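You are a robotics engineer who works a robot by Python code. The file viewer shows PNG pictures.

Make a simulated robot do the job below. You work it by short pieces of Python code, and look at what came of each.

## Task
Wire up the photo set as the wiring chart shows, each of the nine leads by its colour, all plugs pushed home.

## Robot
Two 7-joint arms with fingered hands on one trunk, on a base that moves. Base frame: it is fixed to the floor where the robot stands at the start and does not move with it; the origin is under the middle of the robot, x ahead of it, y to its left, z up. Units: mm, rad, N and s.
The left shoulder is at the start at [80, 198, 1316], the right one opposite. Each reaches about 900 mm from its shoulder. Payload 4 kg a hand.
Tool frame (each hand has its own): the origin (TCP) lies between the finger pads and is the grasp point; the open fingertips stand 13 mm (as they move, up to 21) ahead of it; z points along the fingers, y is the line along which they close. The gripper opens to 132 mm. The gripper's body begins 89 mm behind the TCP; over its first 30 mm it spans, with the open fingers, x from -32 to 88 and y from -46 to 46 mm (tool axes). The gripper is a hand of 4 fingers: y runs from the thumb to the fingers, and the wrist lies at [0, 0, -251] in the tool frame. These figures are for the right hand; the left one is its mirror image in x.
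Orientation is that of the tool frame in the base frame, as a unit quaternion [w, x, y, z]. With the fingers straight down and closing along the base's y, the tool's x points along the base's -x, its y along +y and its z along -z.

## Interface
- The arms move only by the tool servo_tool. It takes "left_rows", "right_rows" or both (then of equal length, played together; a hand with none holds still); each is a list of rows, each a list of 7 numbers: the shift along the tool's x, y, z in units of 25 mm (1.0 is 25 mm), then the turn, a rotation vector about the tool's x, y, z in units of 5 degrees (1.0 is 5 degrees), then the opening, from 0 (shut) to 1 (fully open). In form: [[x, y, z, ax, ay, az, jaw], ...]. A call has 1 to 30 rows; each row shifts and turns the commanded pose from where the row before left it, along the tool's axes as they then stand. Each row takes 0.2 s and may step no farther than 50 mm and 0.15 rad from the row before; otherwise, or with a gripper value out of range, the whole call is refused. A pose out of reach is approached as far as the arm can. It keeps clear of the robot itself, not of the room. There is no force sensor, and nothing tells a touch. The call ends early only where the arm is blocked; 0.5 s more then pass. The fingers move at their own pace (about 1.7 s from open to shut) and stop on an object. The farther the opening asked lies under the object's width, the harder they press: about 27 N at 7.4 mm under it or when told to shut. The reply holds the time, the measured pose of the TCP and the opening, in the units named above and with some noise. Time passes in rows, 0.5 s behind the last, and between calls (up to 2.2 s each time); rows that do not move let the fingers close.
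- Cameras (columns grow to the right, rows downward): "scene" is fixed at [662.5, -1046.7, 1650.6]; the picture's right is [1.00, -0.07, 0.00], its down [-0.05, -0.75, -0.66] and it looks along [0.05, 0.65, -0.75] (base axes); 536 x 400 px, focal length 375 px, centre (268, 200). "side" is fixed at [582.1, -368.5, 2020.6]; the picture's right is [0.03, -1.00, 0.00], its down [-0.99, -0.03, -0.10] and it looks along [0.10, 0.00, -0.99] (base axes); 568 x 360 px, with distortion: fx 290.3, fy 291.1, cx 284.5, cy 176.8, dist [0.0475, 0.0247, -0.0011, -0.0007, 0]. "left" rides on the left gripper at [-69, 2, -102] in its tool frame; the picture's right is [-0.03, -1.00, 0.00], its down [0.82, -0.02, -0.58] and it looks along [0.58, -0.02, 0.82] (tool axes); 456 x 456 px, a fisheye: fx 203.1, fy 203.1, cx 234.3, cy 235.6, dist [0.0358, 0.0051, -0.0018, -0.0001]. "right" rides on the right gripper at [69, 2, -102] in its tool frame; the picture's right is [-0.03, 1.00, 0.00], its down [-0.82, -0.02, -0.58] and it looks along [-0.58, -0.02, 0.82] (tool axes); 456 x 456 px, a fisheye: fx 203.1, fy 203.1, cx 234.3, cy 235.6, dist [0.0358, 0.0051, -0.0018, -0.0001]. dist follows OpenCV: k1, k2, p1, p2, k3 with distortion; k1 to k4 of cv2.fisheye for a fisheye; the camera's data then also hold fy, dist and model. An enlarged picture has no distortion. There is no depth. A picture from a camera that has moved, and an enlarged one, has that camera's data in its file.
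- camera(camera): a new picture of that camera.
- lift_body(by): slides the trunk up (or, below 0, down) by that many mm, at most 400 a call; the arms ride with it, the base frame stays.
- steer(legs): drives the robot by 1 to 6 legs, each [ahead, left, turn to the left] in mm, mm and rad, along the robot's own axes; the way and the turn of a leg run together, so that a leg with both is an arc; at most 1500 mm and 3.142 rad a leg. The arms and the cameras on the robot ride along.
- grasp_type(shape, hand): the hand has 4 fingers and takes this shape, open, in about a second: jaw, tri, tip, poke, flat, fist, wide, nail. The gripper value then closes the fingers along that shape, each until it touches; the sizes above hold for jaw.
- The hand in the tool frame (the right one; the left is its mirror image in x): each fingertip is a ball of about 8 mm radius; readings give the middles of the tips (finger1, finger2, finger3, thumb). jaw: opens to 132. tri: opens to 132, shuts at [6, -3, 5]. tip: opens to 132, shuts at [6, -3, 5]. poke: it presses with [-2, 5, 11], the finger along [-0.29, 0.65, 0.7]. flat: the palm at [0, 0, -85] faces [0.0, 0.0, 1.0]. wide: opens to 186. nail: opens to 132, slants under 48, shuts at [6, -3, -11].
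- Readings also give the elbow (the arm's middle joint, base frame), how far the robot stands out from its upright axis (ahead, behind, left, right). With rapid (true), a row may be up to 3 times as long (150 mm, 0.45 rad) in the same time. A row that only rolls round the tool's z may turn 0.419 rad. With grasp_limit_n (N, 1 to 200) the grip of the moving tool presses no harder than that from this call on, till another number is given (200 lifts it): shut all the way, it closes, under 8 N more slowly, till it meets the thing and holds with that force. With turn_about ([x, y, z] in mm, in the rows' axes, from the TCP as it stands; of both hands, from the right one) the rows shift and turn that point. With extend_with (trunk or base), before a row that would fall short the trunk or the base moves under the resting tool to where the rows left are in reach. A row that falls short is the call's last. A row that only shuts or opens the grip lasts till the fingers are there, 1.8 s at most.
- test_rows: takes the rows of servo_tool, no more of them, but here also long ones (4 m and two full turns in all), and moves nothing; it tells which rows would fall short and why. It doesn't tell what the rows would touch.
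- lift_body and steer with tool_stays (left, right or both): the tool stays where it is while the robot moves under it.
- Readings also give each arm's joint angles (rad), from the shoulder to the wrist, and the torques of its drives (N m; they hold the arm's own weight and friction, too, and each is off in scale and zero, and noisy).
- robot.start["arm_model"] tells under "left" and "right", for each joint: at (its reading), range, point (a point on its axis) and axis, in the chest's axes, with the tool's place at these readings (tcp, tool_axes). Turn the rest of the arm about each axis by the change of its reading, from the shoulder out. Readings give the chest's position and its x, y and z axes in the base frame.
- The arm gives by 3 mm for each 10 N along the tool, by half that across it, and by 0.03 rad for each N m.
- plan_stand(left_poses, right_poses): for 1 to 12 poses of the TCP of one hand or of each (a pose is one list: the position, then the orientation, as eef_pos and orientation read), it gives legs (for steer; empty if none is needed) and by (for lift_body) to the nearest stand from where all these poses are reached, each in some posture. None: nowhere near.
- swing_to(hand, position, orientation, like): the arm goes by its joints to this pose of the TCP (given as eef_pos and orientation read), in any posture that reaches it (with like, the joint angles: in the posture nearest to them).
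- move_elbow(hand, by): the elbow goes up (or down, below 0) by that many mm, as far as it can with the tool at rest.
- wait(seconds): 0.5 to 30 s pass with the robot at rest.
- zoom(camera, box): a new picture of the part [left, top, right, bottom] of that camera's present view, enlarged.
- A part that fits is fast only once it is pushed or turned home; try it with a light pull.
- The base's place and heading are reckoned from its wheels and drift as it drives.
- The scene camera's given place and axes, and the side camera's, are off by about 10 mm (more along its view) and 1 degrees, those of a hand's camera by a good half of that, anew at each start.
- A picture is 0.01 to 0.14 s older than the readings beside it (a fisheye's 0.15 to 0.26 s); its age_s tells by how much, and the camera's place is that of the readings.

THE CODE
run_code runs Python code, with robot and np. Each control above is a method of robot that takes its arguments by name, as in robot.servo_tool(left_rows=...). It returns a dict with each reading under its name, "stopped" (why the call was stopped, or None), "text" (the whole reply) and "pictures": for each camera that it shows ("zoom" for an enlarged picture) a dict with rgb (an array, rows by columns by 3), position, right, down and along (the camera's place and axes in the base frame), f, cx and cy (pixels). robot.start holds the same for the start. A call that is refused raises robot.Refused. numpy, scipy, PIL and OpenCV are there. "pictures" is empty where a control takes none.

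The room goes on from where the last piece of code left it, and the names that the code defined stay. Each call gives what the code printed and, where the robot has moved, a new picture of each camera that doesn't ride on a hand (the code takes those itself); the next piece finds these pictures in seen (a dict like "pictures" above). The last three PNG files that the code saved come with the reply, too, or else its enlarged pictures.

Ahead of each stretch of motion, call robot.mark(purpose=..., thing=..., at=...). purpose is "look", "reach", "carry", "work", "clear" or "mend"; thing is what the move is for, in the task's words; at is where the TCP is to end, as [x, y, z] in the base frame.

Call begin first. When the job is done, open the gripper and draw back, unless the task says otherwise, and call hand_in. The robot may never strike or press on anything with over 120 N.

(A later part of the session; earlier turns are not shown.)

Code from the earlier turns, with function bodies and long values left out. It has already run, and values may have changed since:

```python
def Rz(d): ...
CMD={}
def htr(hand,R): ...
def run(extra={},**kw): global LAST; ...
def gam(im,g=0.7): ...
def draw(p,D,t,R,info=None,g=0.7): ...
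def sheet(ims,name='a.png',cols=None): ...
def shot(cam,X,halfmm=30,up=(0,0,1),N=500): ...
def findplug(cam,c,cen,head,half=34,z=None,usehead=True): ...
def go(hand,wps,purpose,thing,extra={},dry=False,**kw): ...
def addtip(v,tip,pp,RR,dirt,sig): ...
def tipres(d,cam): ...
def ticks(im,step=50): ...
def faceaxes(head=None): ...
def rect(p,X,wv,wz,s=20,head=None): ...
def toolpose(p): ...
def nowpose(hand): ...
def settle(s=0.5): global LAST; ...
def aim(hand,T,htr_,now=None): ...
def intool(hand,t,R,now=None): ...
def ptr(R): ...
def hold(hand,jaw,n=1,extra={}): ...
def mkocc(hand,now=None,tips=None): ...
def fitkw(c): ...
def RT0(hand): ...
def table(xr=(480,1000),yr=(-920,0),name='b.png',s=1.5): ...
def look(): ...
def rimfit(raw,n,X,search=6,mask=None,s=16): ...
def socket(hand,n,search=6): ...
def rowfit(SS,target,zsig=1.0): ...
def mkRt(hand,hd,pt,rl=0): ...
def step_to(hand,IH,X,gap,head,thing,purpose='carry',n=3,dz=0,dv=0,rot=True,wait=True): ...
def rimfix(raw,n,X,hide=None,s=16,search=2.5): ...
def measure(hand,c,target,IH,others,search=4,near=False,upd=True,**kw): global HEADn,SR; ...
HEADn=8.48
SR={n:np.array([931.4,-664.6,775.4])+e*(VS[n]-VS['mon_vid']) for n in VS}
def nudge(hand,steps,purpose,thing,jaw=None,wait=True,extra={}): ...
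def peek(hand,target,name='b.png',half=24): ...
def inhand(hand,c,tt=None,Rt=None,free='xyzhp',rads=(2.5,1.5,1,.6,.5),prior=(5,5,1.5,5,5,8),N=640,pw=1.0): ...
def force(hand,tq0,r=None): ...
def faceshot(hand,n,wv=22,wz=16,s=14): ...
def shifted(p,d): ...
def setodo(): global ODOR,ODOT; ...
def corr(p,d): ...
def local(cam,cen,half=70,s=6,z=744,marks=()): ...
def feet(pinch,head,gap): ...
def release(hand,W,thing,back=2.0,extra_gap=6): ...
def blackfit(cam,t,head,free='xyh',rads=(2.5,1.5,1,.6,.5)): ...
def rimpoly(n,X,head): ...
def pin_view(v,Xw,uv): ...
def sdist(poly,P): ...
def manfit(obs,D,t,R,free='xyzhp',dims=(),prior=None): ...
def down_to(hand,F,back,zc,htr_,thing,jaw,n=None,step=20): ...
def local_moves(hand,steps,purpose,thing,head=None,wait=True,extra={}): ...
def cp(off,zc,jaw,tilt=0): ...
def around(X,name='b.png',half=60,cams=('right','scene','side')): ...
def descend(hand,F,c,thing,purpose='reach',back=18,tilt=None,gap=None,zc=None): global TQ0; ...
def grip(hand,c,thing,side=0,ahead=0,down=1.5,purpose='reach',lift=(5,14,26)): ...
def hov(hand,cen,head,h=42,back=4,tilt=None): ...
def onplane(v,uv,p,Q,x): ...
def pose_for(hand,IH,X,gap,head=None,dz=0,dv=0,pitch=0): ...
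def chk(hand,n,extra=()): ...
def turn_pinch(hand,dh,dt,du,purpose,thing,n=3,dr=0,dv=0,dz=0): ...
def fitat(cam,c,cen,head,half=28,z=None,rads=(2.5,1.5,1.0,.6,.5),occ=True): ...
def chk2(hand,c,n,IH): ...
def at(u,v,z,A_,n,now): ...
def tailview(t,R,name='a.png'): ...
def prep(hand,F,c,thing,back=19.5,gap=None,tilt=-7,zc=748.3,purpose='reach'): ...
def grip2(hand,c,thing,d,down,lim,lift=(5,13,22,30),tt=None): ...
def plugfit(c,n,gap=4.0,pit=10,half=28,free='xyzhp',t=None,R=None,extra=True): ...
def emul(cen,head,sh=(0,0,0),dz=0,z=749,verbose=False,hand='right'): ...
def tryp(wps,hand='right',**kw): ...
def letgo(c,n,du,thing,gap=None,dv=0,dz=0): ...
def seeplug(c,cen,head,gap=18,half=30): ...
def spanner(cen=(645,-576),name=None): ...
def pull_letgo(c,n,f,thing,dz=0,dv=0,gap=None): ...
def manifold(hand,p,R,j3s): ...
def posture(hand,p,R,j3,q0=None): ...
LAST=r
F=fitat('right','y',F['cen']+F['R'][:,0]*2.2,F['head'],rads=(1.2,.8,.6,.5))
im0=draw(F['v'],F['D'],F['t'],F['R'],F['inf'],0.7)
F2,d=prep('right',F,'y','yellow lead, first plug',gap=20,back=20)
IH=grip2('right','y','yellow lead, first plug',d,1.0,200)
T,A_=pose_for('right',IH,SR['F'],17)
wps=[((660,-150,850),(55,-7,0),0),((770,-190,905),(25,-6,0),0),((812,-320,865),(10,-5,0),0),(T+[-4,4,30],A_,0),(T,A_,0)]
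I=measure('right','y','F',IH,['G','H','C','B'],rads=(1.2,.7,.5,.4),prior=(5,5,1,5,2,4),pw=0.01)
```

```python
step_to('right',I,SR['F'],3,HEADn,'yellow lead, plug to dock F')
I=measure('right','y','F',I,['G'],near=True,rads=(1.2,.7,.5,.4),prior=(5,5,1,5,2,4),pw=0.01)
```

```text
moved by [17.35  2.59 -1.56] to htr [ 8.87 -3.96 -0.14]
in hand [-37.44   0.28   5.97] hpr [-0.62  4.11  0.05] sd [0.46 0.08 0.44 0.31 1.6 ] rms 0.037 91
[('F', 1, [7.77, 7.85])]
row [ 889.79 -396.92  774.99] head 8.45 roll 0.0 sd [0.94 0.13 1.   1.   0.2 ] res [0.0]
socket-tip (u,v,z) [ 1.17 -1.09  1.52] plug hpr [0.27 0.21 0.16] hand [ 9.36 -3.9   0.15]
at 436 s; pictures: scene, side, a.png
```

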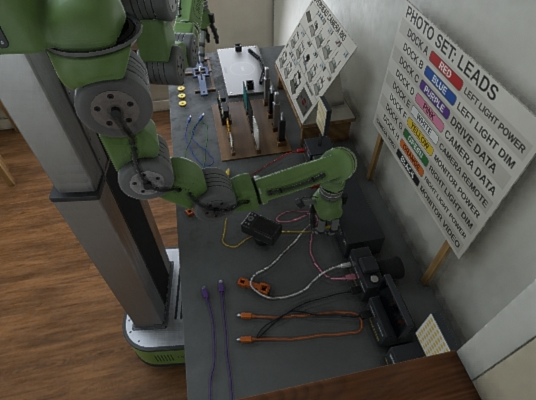

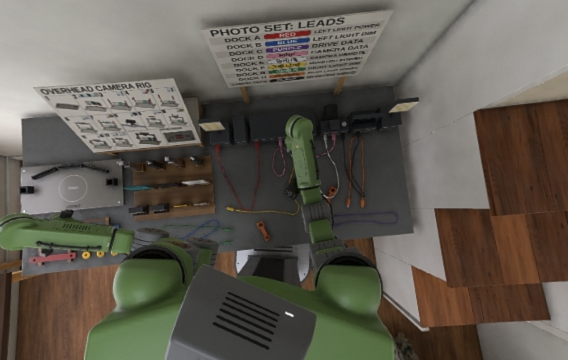

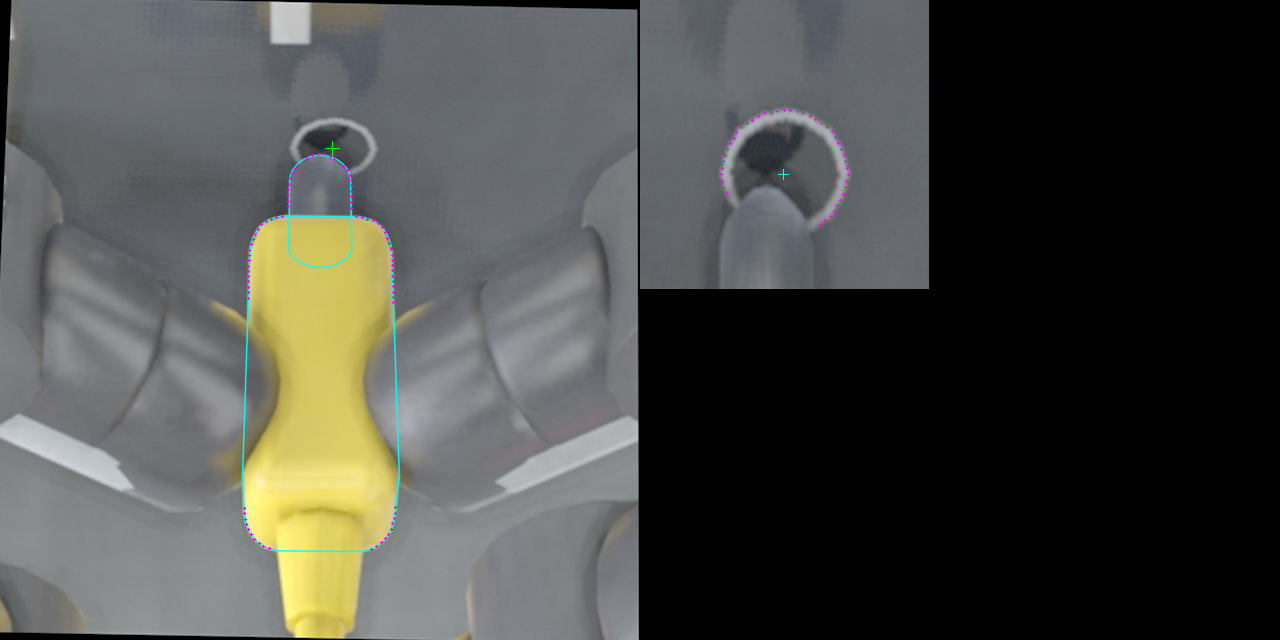

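```python
nudge('right',[(0,-1.0,1.3)],'carry','yellow lead, plug to dock F')
I=measure('right','y','F',I,['G'],near=True,rads=(1.2,.7,.5,.4),prior=(5,5,1,5,2,4),pw=0.01)
```

```text
right t 437.5 pos [ 845.1 -405.5  784.7] htr [ 9.3  -3.9   0.09] cmd-meas [ 0.61  1.69 -1.17] gap 1.3 q [-0.218, 0.051, 0.504, 1.173, 2.344, 2.248, 0.834] chest [356.8, -305.3, 1315.5]
torq [-0.68, 11.94, 10.3, 4.57, 0.07, 0.41, 0.04] tips [[17.3, 5.4, 4.9], [-17.9, 11.2, 3.2], [-18.3, -10.4, 3.9], [18.1, -2.7, 3.6]]
in hand [-37.38   0.31   5.83] hpr [-0.64  4.23  0.06] sd [0.45 0.08 0.44 0.31 1.6 ] rms 0.035 91
[('F', 1, [7.57, 7.66])]
row [ 892.05 -396.54  775.01] head 8.45 roll 0.0 sd [0.93 0.13 1.   1.   0.2 ] res [0.0]
socket-tip (u,v,z) [ 2.29 -0.77 -1.27] plug hpr [0.21 0.28 0.1 ] hand [ 9.3  -3.95  0.09]
at 437 s; pictures: scene, side, a.png
```

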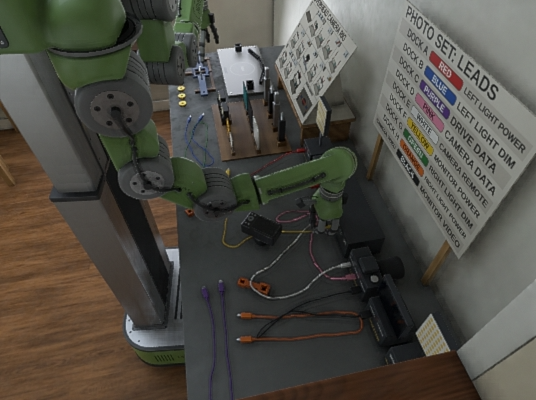

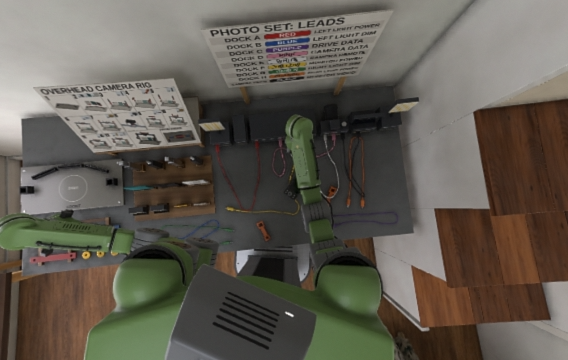

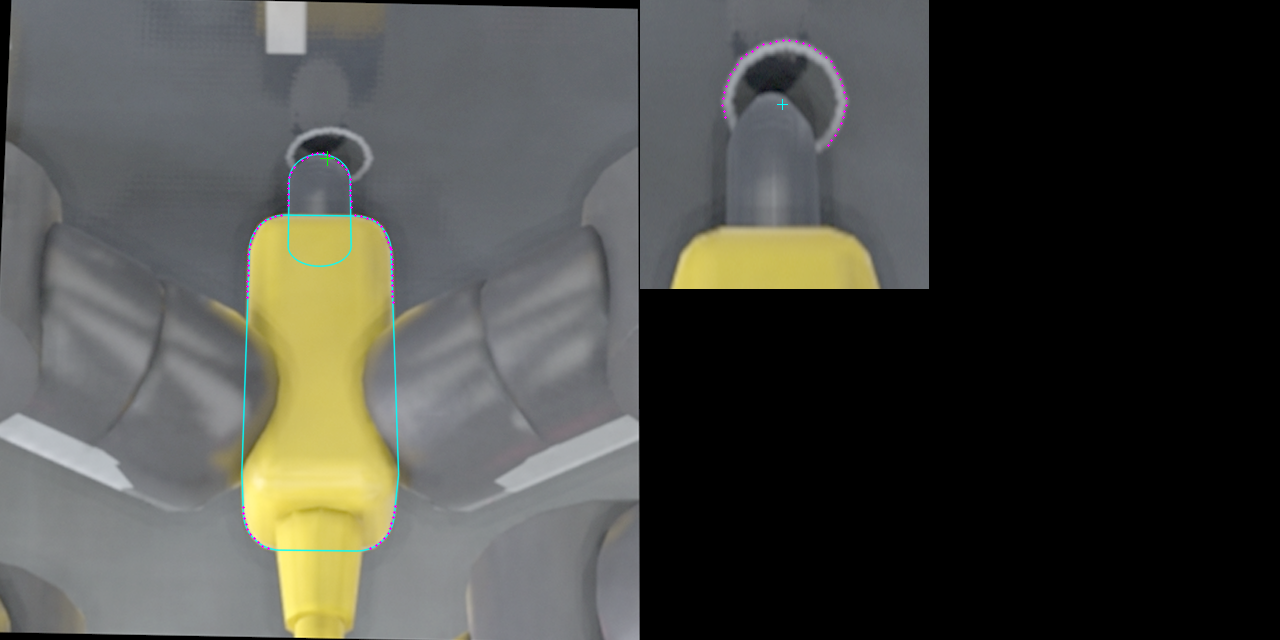

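```python
TQ0=np.array(LAST['right_joint torques'])
nudge('right',[(0.5,-0.7,-0.4),(2.5,-0.7,-0.4),(4.5,-0.7,-0.4),(6.5,-0.7,-0.4)],'work','yellow lead, plug into dock F')
I2=chk2('right','y','F',I)
```

```text
right t 439.2 pos [ 849.5 -404.4  783.4] htr [ 9.3  -4.02  0.1 ] cmd-meas [ 2.75  0.86 -0.27] gap 1.3 q [-0.216, 0.08, 0.489, 1.147, 2.351, 2.236, 0.841] chest [355.9, -306.1, 1315.8]
torq [-1.07, 15.01, 12.42, 5.59, 0.06, -0.46, -0.13] tips [[17.3, 5.4, 4.9], [-17.9, 11.2, 3.2], [-18.3, -10.4, 3.9], [18.1, -2.7, 3.6]]
force [ 6.02  0.75 -0.97]
in hand [-36.95   0.05   5.58] hpr [-1.2  4.6  0.1] sd [0.59 0.08 0.5  0.29 2.43] rms 0.036 84
socket-body [ 6.55  0.7  -0.09] plug hpr [-0.46  0.48  0.14]
at 439 s; pictures: scene, side, a.png
```

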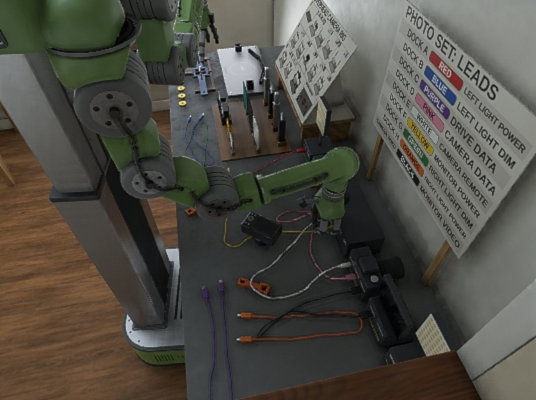

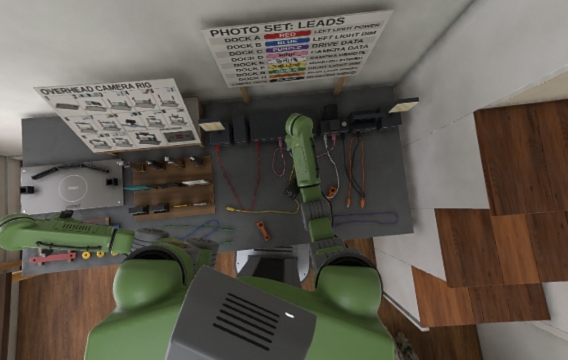

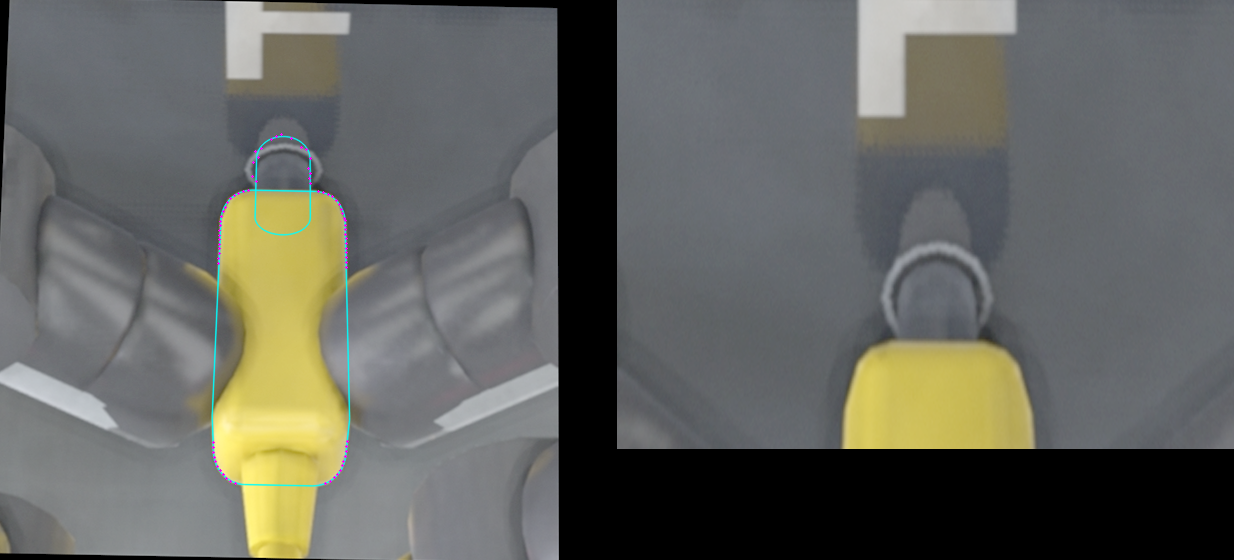

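```python
nudge('right',[(3,0,0.2),(6,0,0.4),(9,0,0.6),(11.5,0,0.7),(13.8,0,0.8)],'work','yellow lead, plug home in dock F')
I2=chk2('right','y','F',I2)
```

```text
right t 441.0 pos [ 856.7 -403.6  782.3] htr [ 8.84 -4.37 -0.01] cmd-meas [9.2  2.08 1.63] gap 1.3 q [-0.216, 0.127, 0.466, 1.107, 2.36, 2.22, 0.859] chest [351.4, -306.3, 1314.9]
torq [-1.6, 21.22, 16.43, 7.89, 0.14, -2.77, -0.02] tips [[17.3, 5.4, 4.9], [-17.9, 11.2, 3.2], [-18.3, -10.4, 3.9], [18.1, -2.7, 3.6]]
force [21.11  2.53 -5.52]
in hand [-35.95  -0.12   5.71] hpr [-0.77  4.13  0.07] sd [0.57 0.08 0.49 0.28 2.31] rms 0.039 68
socket-body [ 0.63 -1.16 -0.11] plug hpr [-0.42 -0.19 -0.04]
at 441 s; pictures: scene, side, a.png
```

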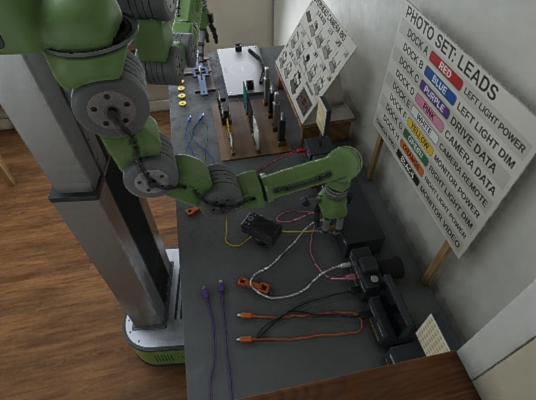

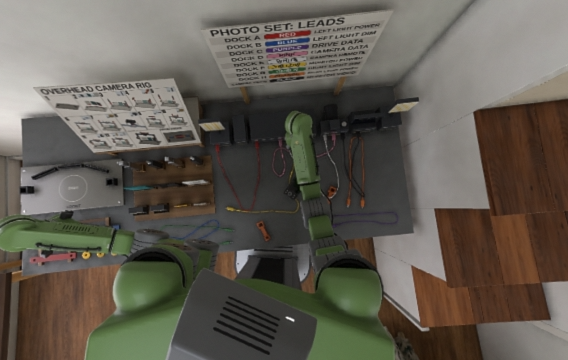

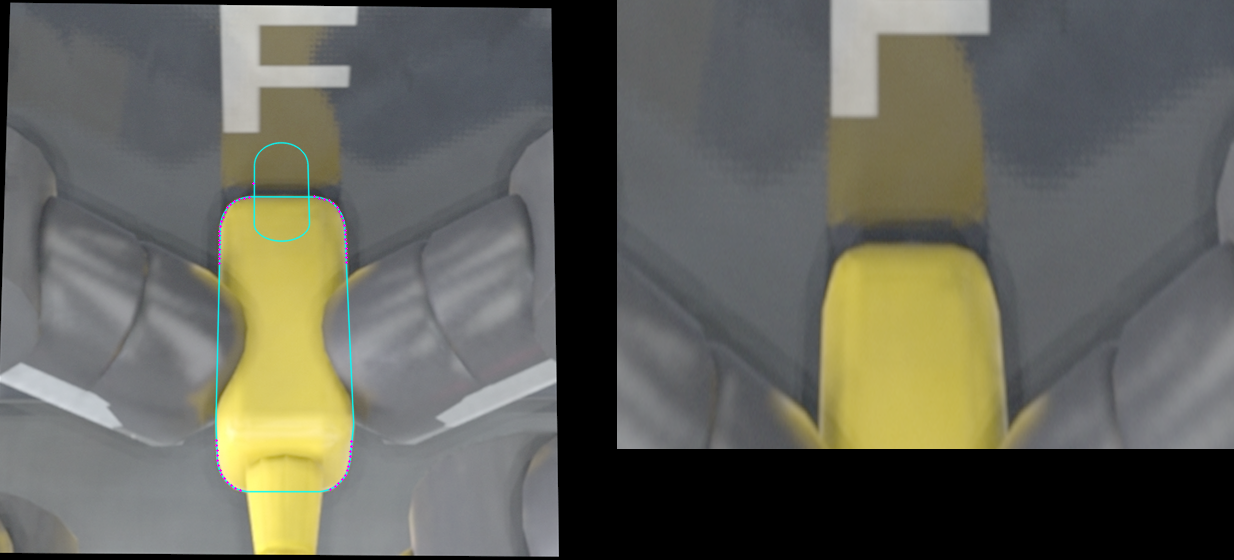

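```python
pull_letgo('y','F',21,'yellow lead, plug in dock F',dz=-0.5)
```

```text
right t 442.4 pos [ 855.1 -402.5  785. ] htr [ 9.07 -3.8  -0.04] cmd-meas [-2.12 -0.93 -1.57] gap 1.2 q [-0.218, 0.089, 0.487, 1.143, 2.349, 2.234, 0.848] chest [358.0, -304.9, 1314.7]
torq [-1.19, 10.89, 8.91, 4.22, 0.24, 1.12, -0.06] tips [[17.3, 5.4, 4.9], [-17.9, 11.2, 3.2], [-18.3, -10.4, 3.9], [18.1, -2.7, 3.6]]
pull [-3.65  0.54  1.35]
right t 444.7 pos [ 855.  -402.1  785.3] htr [ 8.96 -3.9   0.08] cmd-meas [ 0.18 -1.01 -1.87] gap 16.2 q [-0.218, 0.094, 0.485, 1.14, 2.351, 2.232, 0.848] chest [355.5, -305.2, 1316.1]
torq [-1.7, 10.94, 9.61, 4.08, 0.35, 0.47, -0.21] tips [[18.0, 16.0, 3.8], [-18.2, 16.3, 4.2], [-18.3, -16.3, 5.7], [18.2, -16.4, 5.0]]
force [ 0.57  1.39 -2.39]
at 445 s; pictures: scene, side, a.png
```

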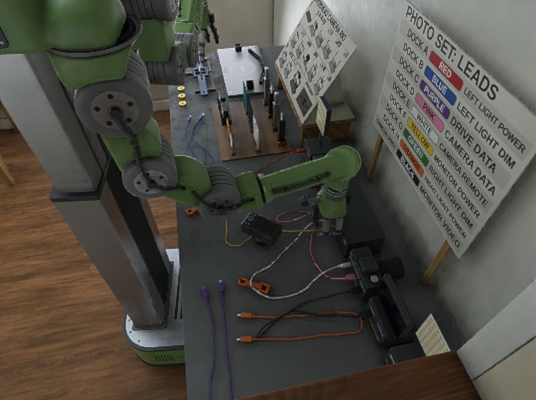

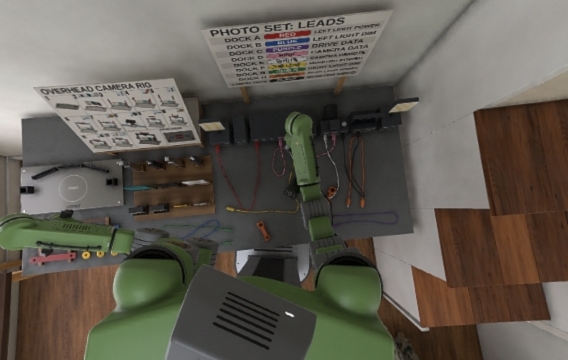

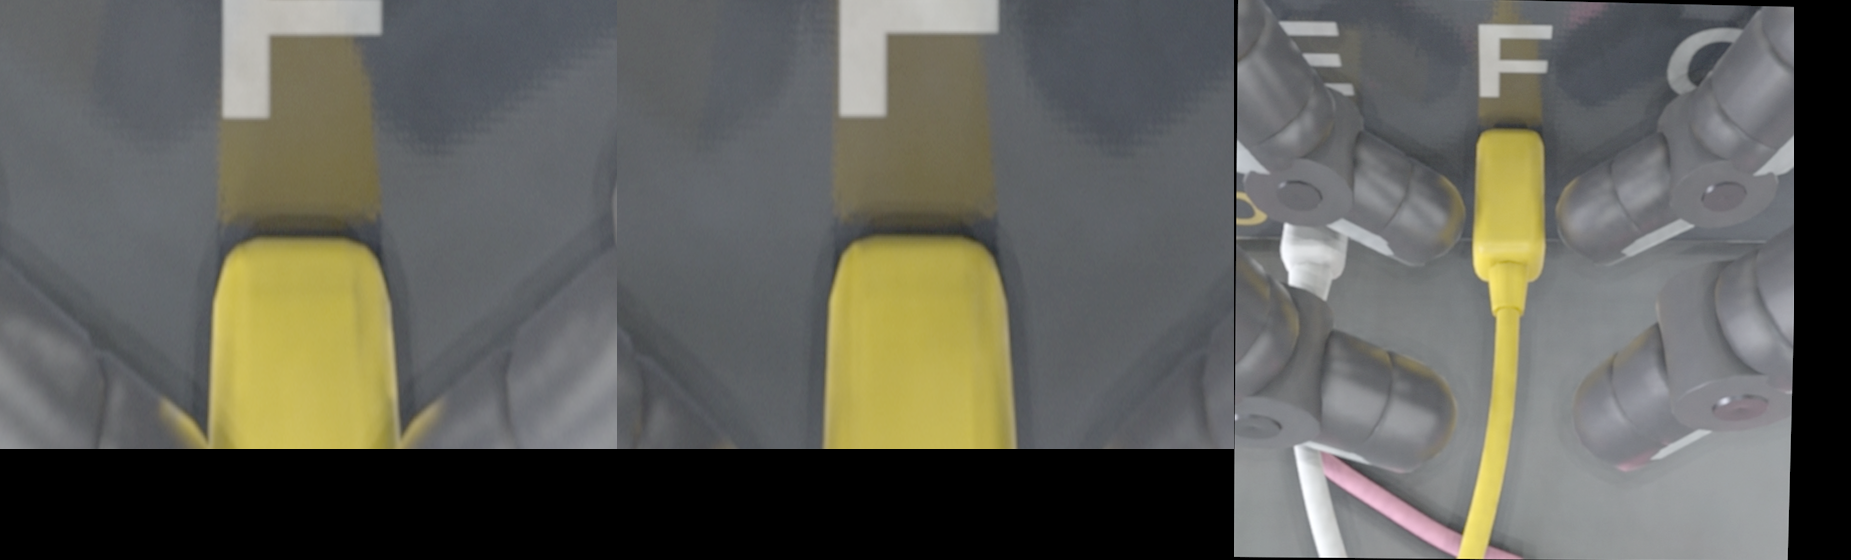

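```python
F=findplug('side','y',(569,-124),85); print(F['cen'],F['head'],F['inf']['rms'])
sheet([draw(F['v'],F['D'],F['t'],F['R'],F['inf'],0.7),gam(shot('scene',np.array([680,-390,770.]),150,(0,0,1),N=700)['rgb'],0.6)],'a.png')
table()
```

```text
[ 568.78 -126.55  746.  ] 80.85003256373636 0.07656812485988833
at 445 s; pictures: a.png, b.png
```

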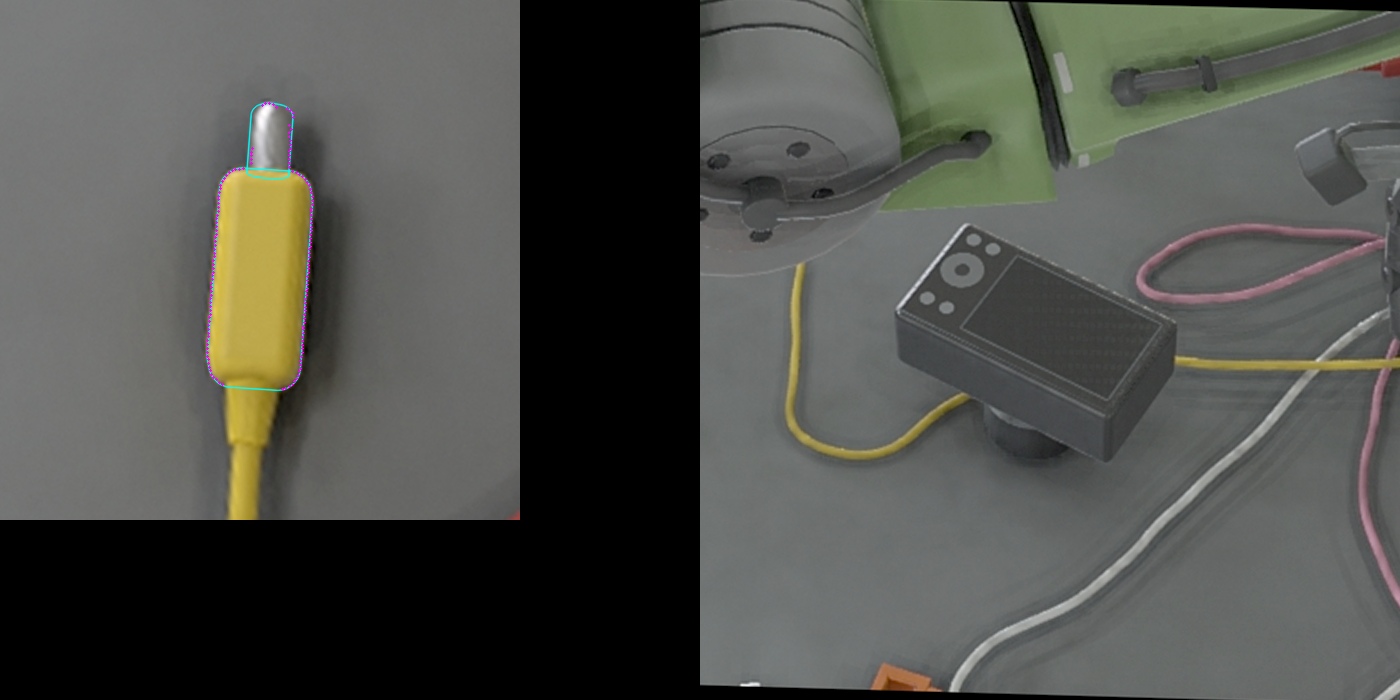

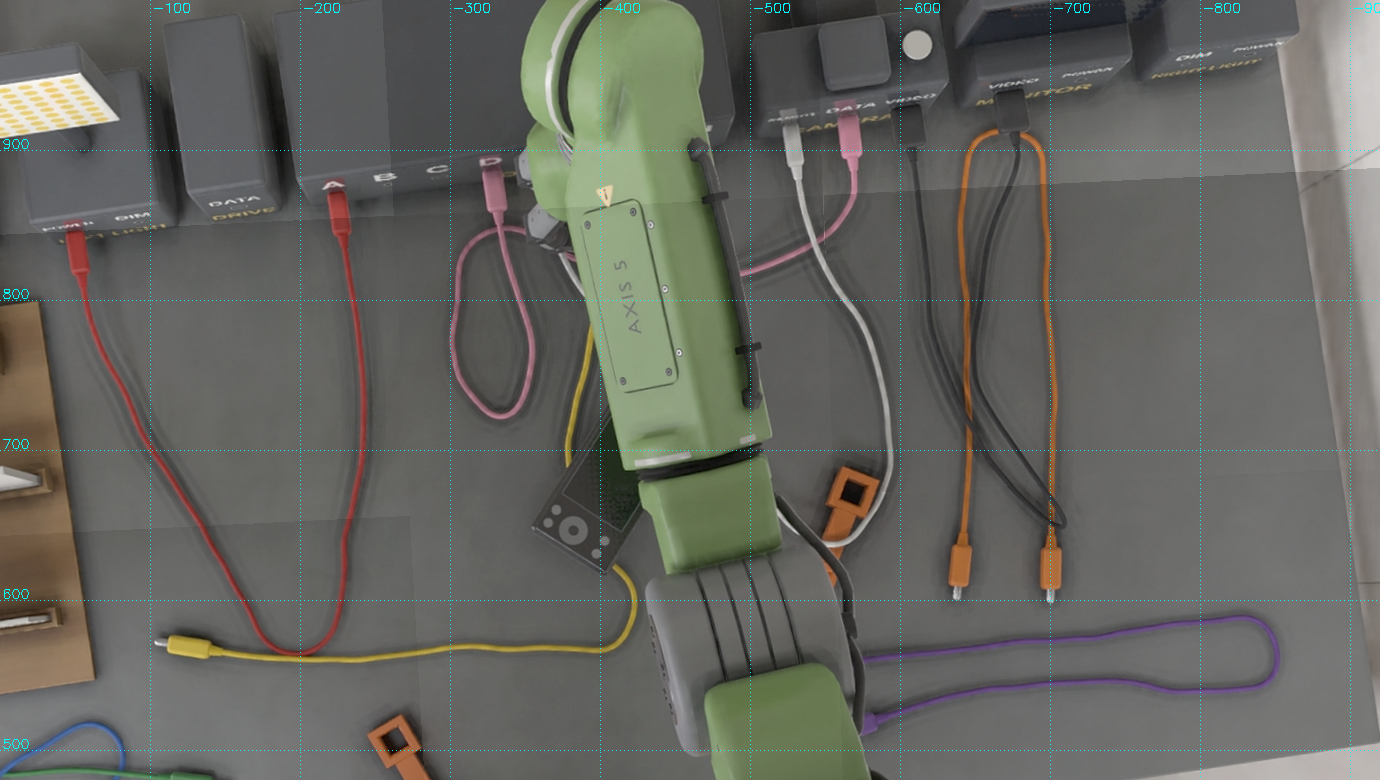

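```python
p,R,j=CMD['right']; a=htr('right',R); M=Rz(HEADn)
T,A_=hov('right',F['cen'],F['head'],h=42,tilt=-7)
robot.mark(purpose='clear',thing='yellow lead, plug in dock F',at=[float(x) for x in p+M@[-4,0,33]])
run(right=[(p+M@[-1,0,14],R,j),(p+M@[-4,0,33],R,j)])
wps=[((815,-375,858),(14,-5,0),20/132),((680,-230,858),(52,-7,0),20/132),(T+[6,-6,18],A_,20/132),(T,A_,20/132)]
ok=go('right',wps,'reach','yellow lead, second plug'); settle()
F=seeplug('y',F['cen'],F['head'],gap=20)
```

```text
right t 448.8 pos [ 562.4 -148.   799.8] htr [80.99 -6.84  0.11] cmd-meas [ 3.    0.46 -2.64] gap 19.5 q [-1.232, -0.145, 0.717, 1.183, 2.224, 2.384, 0.497] chest [355.5, -304.8, 1318.6]
[ 570.66 -128.74  746.  ] 80.69449554413 0.06575812569012064
at 449 s; pictures: scene, side, a.png
```

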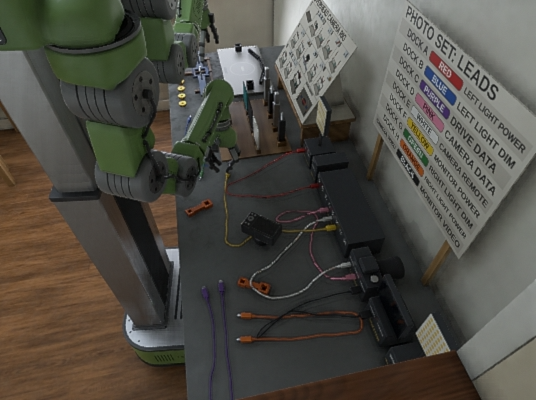

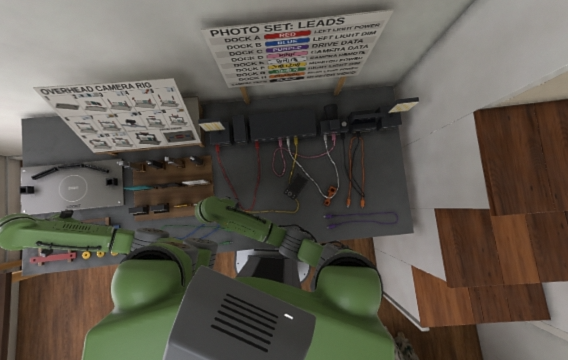

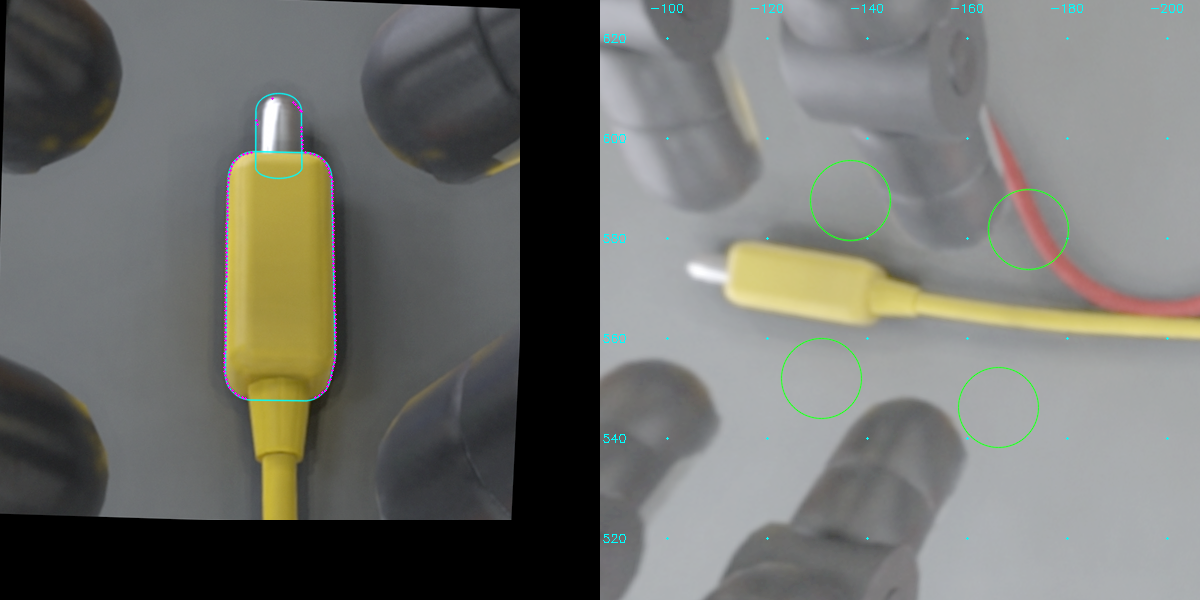

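```python
F2,d=prep('right',F,'y','yellow lead, second plug',gap=19,back=20,tilt=-9)
```

```text
right t 450.7 pos [ 569.3 -148.9  757.8] htr [80.78 -8.69 -0.29] cmd-meas [ 1.26 -0.62 -6.43] gap 19.5 q [-1.222, -0.049, 0.567, 1.112, 2.32, 2.222, 0.6] chest [354.1, -306.5, 1319.3]
force [ 1.21  3.39 -8.19]
to go (ahead,left,up) [-1.49  1.79 -3.23] head -0.16310378175917606 [[18.0, 17.6, 5.0], [-17.6, 16.9, 5.2], [-18.5, -17.6, 4.5], [18.0, -18.1, 5.1]]
at 451 s; pictures: scene, side, a.png
```

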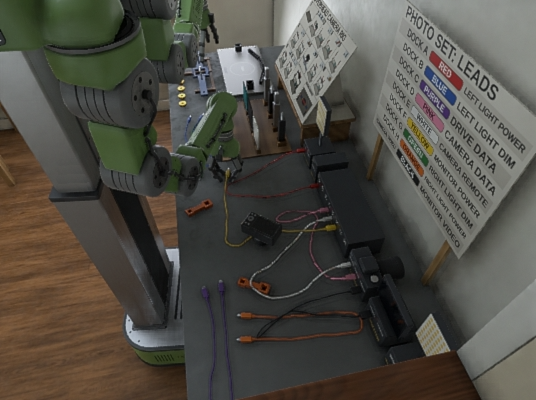

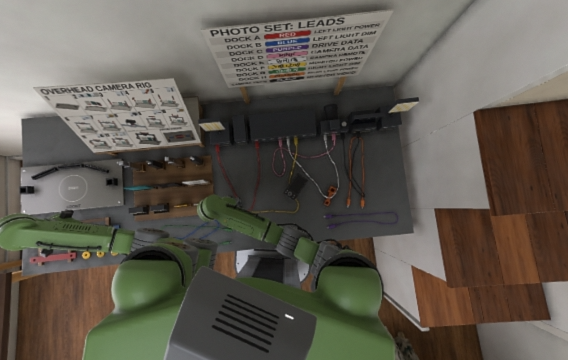

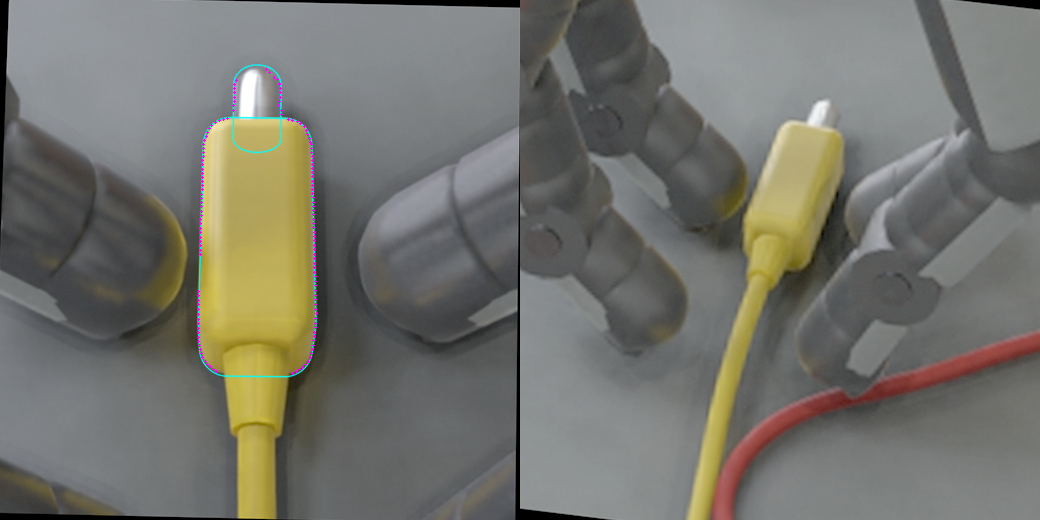

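```python
IH=grip2('right','y','yellow lead, second plug',d,-0.3,200)
```

```text
right t 452.3 pos [ 567.9 -149.3  757.8] htr [80.85 -8.58 -0.52] cmd-meas [ 0.65 -1.4  -6.13] gap 18.0 q [-1.225, -0.058, 0.572, 1.122, 2.316, 2.225, 0.602] chest [354.8, -304.2, 1319.2]
force [-1.49  0.42 -7.36]
right t 453.8 pos [ 566.7 -150.7  756.6] htr [80.86 -8.59 -0.36] cmd-meas [ 1.85  0.   -4.93] gap 1.8 q [-1.225, -0.058, 0.571, 1.121, 2.316, 2.225, 0.602] chest [354.7, -304.4, 1319.2]
force [-0.01  0.06 -4.76] [[18.1, 6.3, 3.7], [-18.7, 11.1, 4.7], [-18.3, -9.7, 4.3], [17.9, -3.4, 4.3]]
right t 455.6 pos [ 565.7 -150.7  784.4] htr [80.87 -8.84 -0.3 ] cmd-meas [ 2.85  0.   -2.73] gap 1.9 q [-1.229, -0.096, 0.661, 1.136, 2.232, 2.353, 0.517] chest [354.9, -304.2, 1319.2]
[[18.1, 6.3, 3.7], [-18.7, 11.1, 4.7], [-18.3, -9.7, 4.3], [17.7, -4.5, 2.7]]
in hand [-38.29   0.38   6.37] hpr [ 0.32  5.91 -0.03] sd [0.42 0.06 0.49 0.24 1.19] rms 0.064 87
at 456 s; pictures: scene, side, a.png
```

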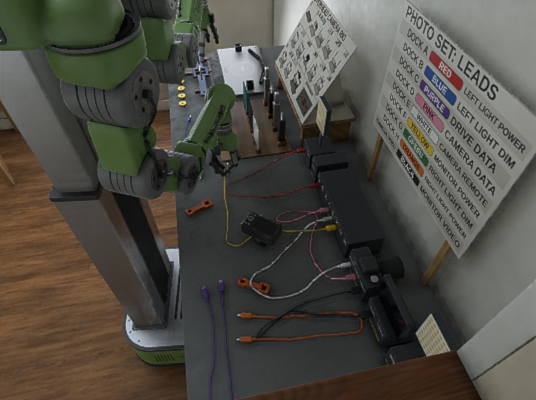

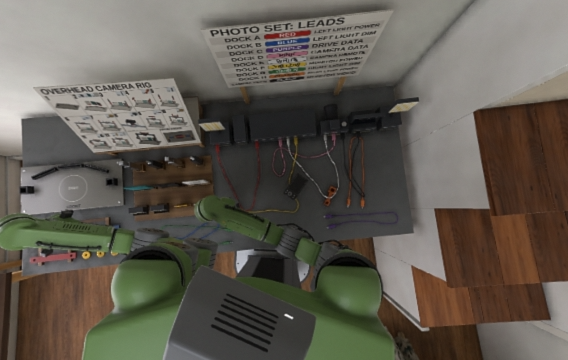

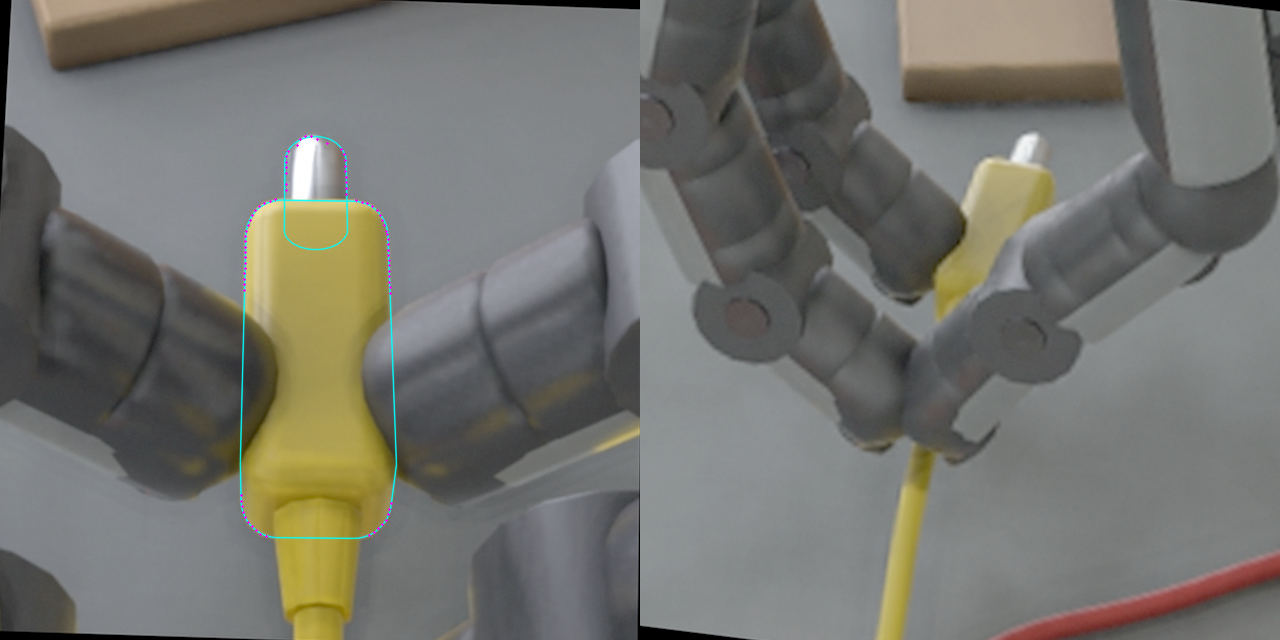

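```python
wps=[((660,-130,815),(62,-7,0),0),((765,-150,828),(35,-6,0),0),((805,-290,835),(5,-6,0),0),((820,-450,835),(-8,-6,0),0)]
ok=go('right',wps,'carry','yellow lead, plug to monitor power',step=35)
sheet([gam(shot('scene',np.array([700,-390,770.]),170,(0,0,1),N=800)['rgb'],0.6),gam(shot('side',np.array([700,-390,770.]),170,(1,0,0),N=800)['rgb'],0.7)],'a.png')
```

```text
right t 459.6 pos [ 818.6 -451.4  836.1] htr [-7.8  -6.1   0.16] cmd-meas [ 1.4  1.4 -1.1] gap 1.9 q [-0.101, -0.117, 0.73, 1.244, 2.142, 2.562, 0.796] chest [355.7, -305.4, 1320.0]
at 460 s; pictures: scene, side, a.png
```

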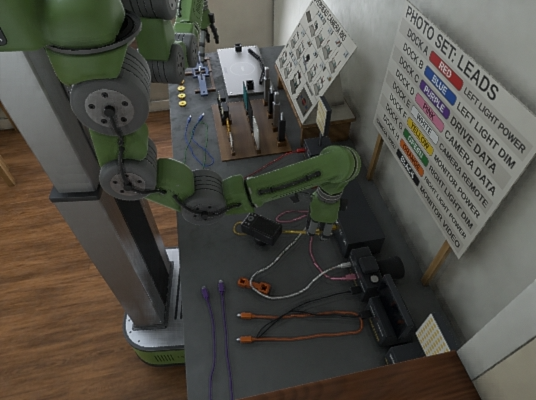

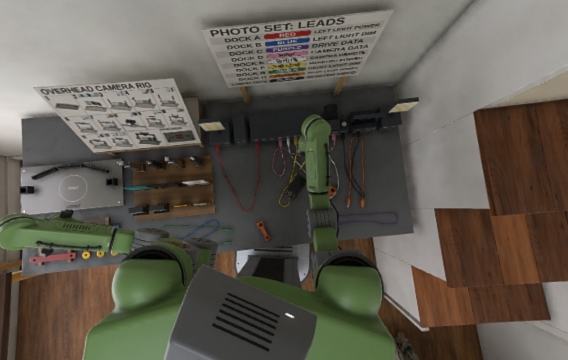

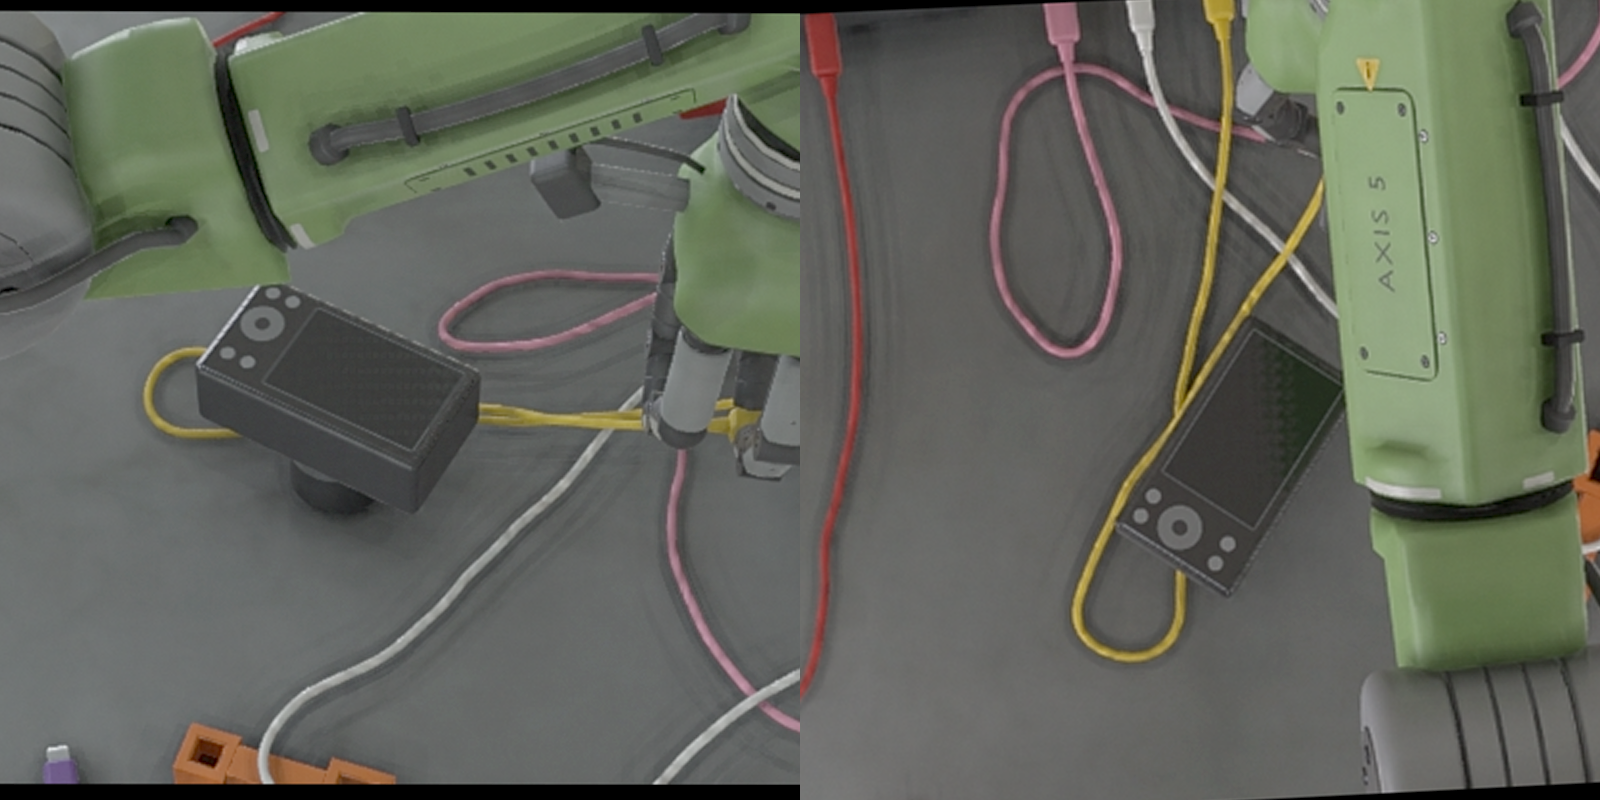

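```python
T,A_=pose_for('right',IH,SR['mon_pow'],17); print(T,A_)
wps=[((843,-550,815),(-6,-6,0),0),((864,-670,811),(2,-6,0),0),(T+[-3,2,16],A_,0),(T,A_,0)]
ok=go('right',wps,'carry','yellow lead, plug to monitor power',step=28); settle()
I=measure('right','y','mon_pow',IH,['r_dim','r_pow'],rads=(1.2,.7,.5,.4),prior=(5,5,1,5,2,4),pw=0.01)
sheet([gam(shot('scene',np.array([700,-450,770.]),170,(0,0,1),N=800)['rgb'],0.6),gam(shot('side',np.array([700,-450,770.]),170,(1,0,0),N=800)['rgb'],0.7)],'b.png')
```

```text
[ 876.11 -722.2   785.29] [ 8.13 -5.91 -0.01]
right t 462.5 pos [ 875.8 -723.3  786.7] htr [ 8.18 -5.94  0.54] cmd-meas [ 0.31  1.1  -1.41] gap 1.9 q [0.454, 0.387, 0.391, 0.805, 2.4, 2.059, 0.288] chest [357.3, -306.4, 1320.9]
in hand [-38.25   0.3    6.02] hpr [-0.1   5.99  0.02] sd [0.44 0.08 0.46 0.36 1.72] rms 0.048 92
[('mon_pow', 0.93, [7.76, 7.81])]
row [ 938.73 -712.51  775.  ] head 8.45 roll 0.0 sd [1.   0.14 1.   1.   0.2 ] res [0.0]
socket-tip (u,v,z) [16.54  0.94 -1.43] plug hpr [-0.25  0.18  0.35] hand [ 8.34 -5.81  0.35]
at 463 s; pictures: scene, side, a.png, b.png
```

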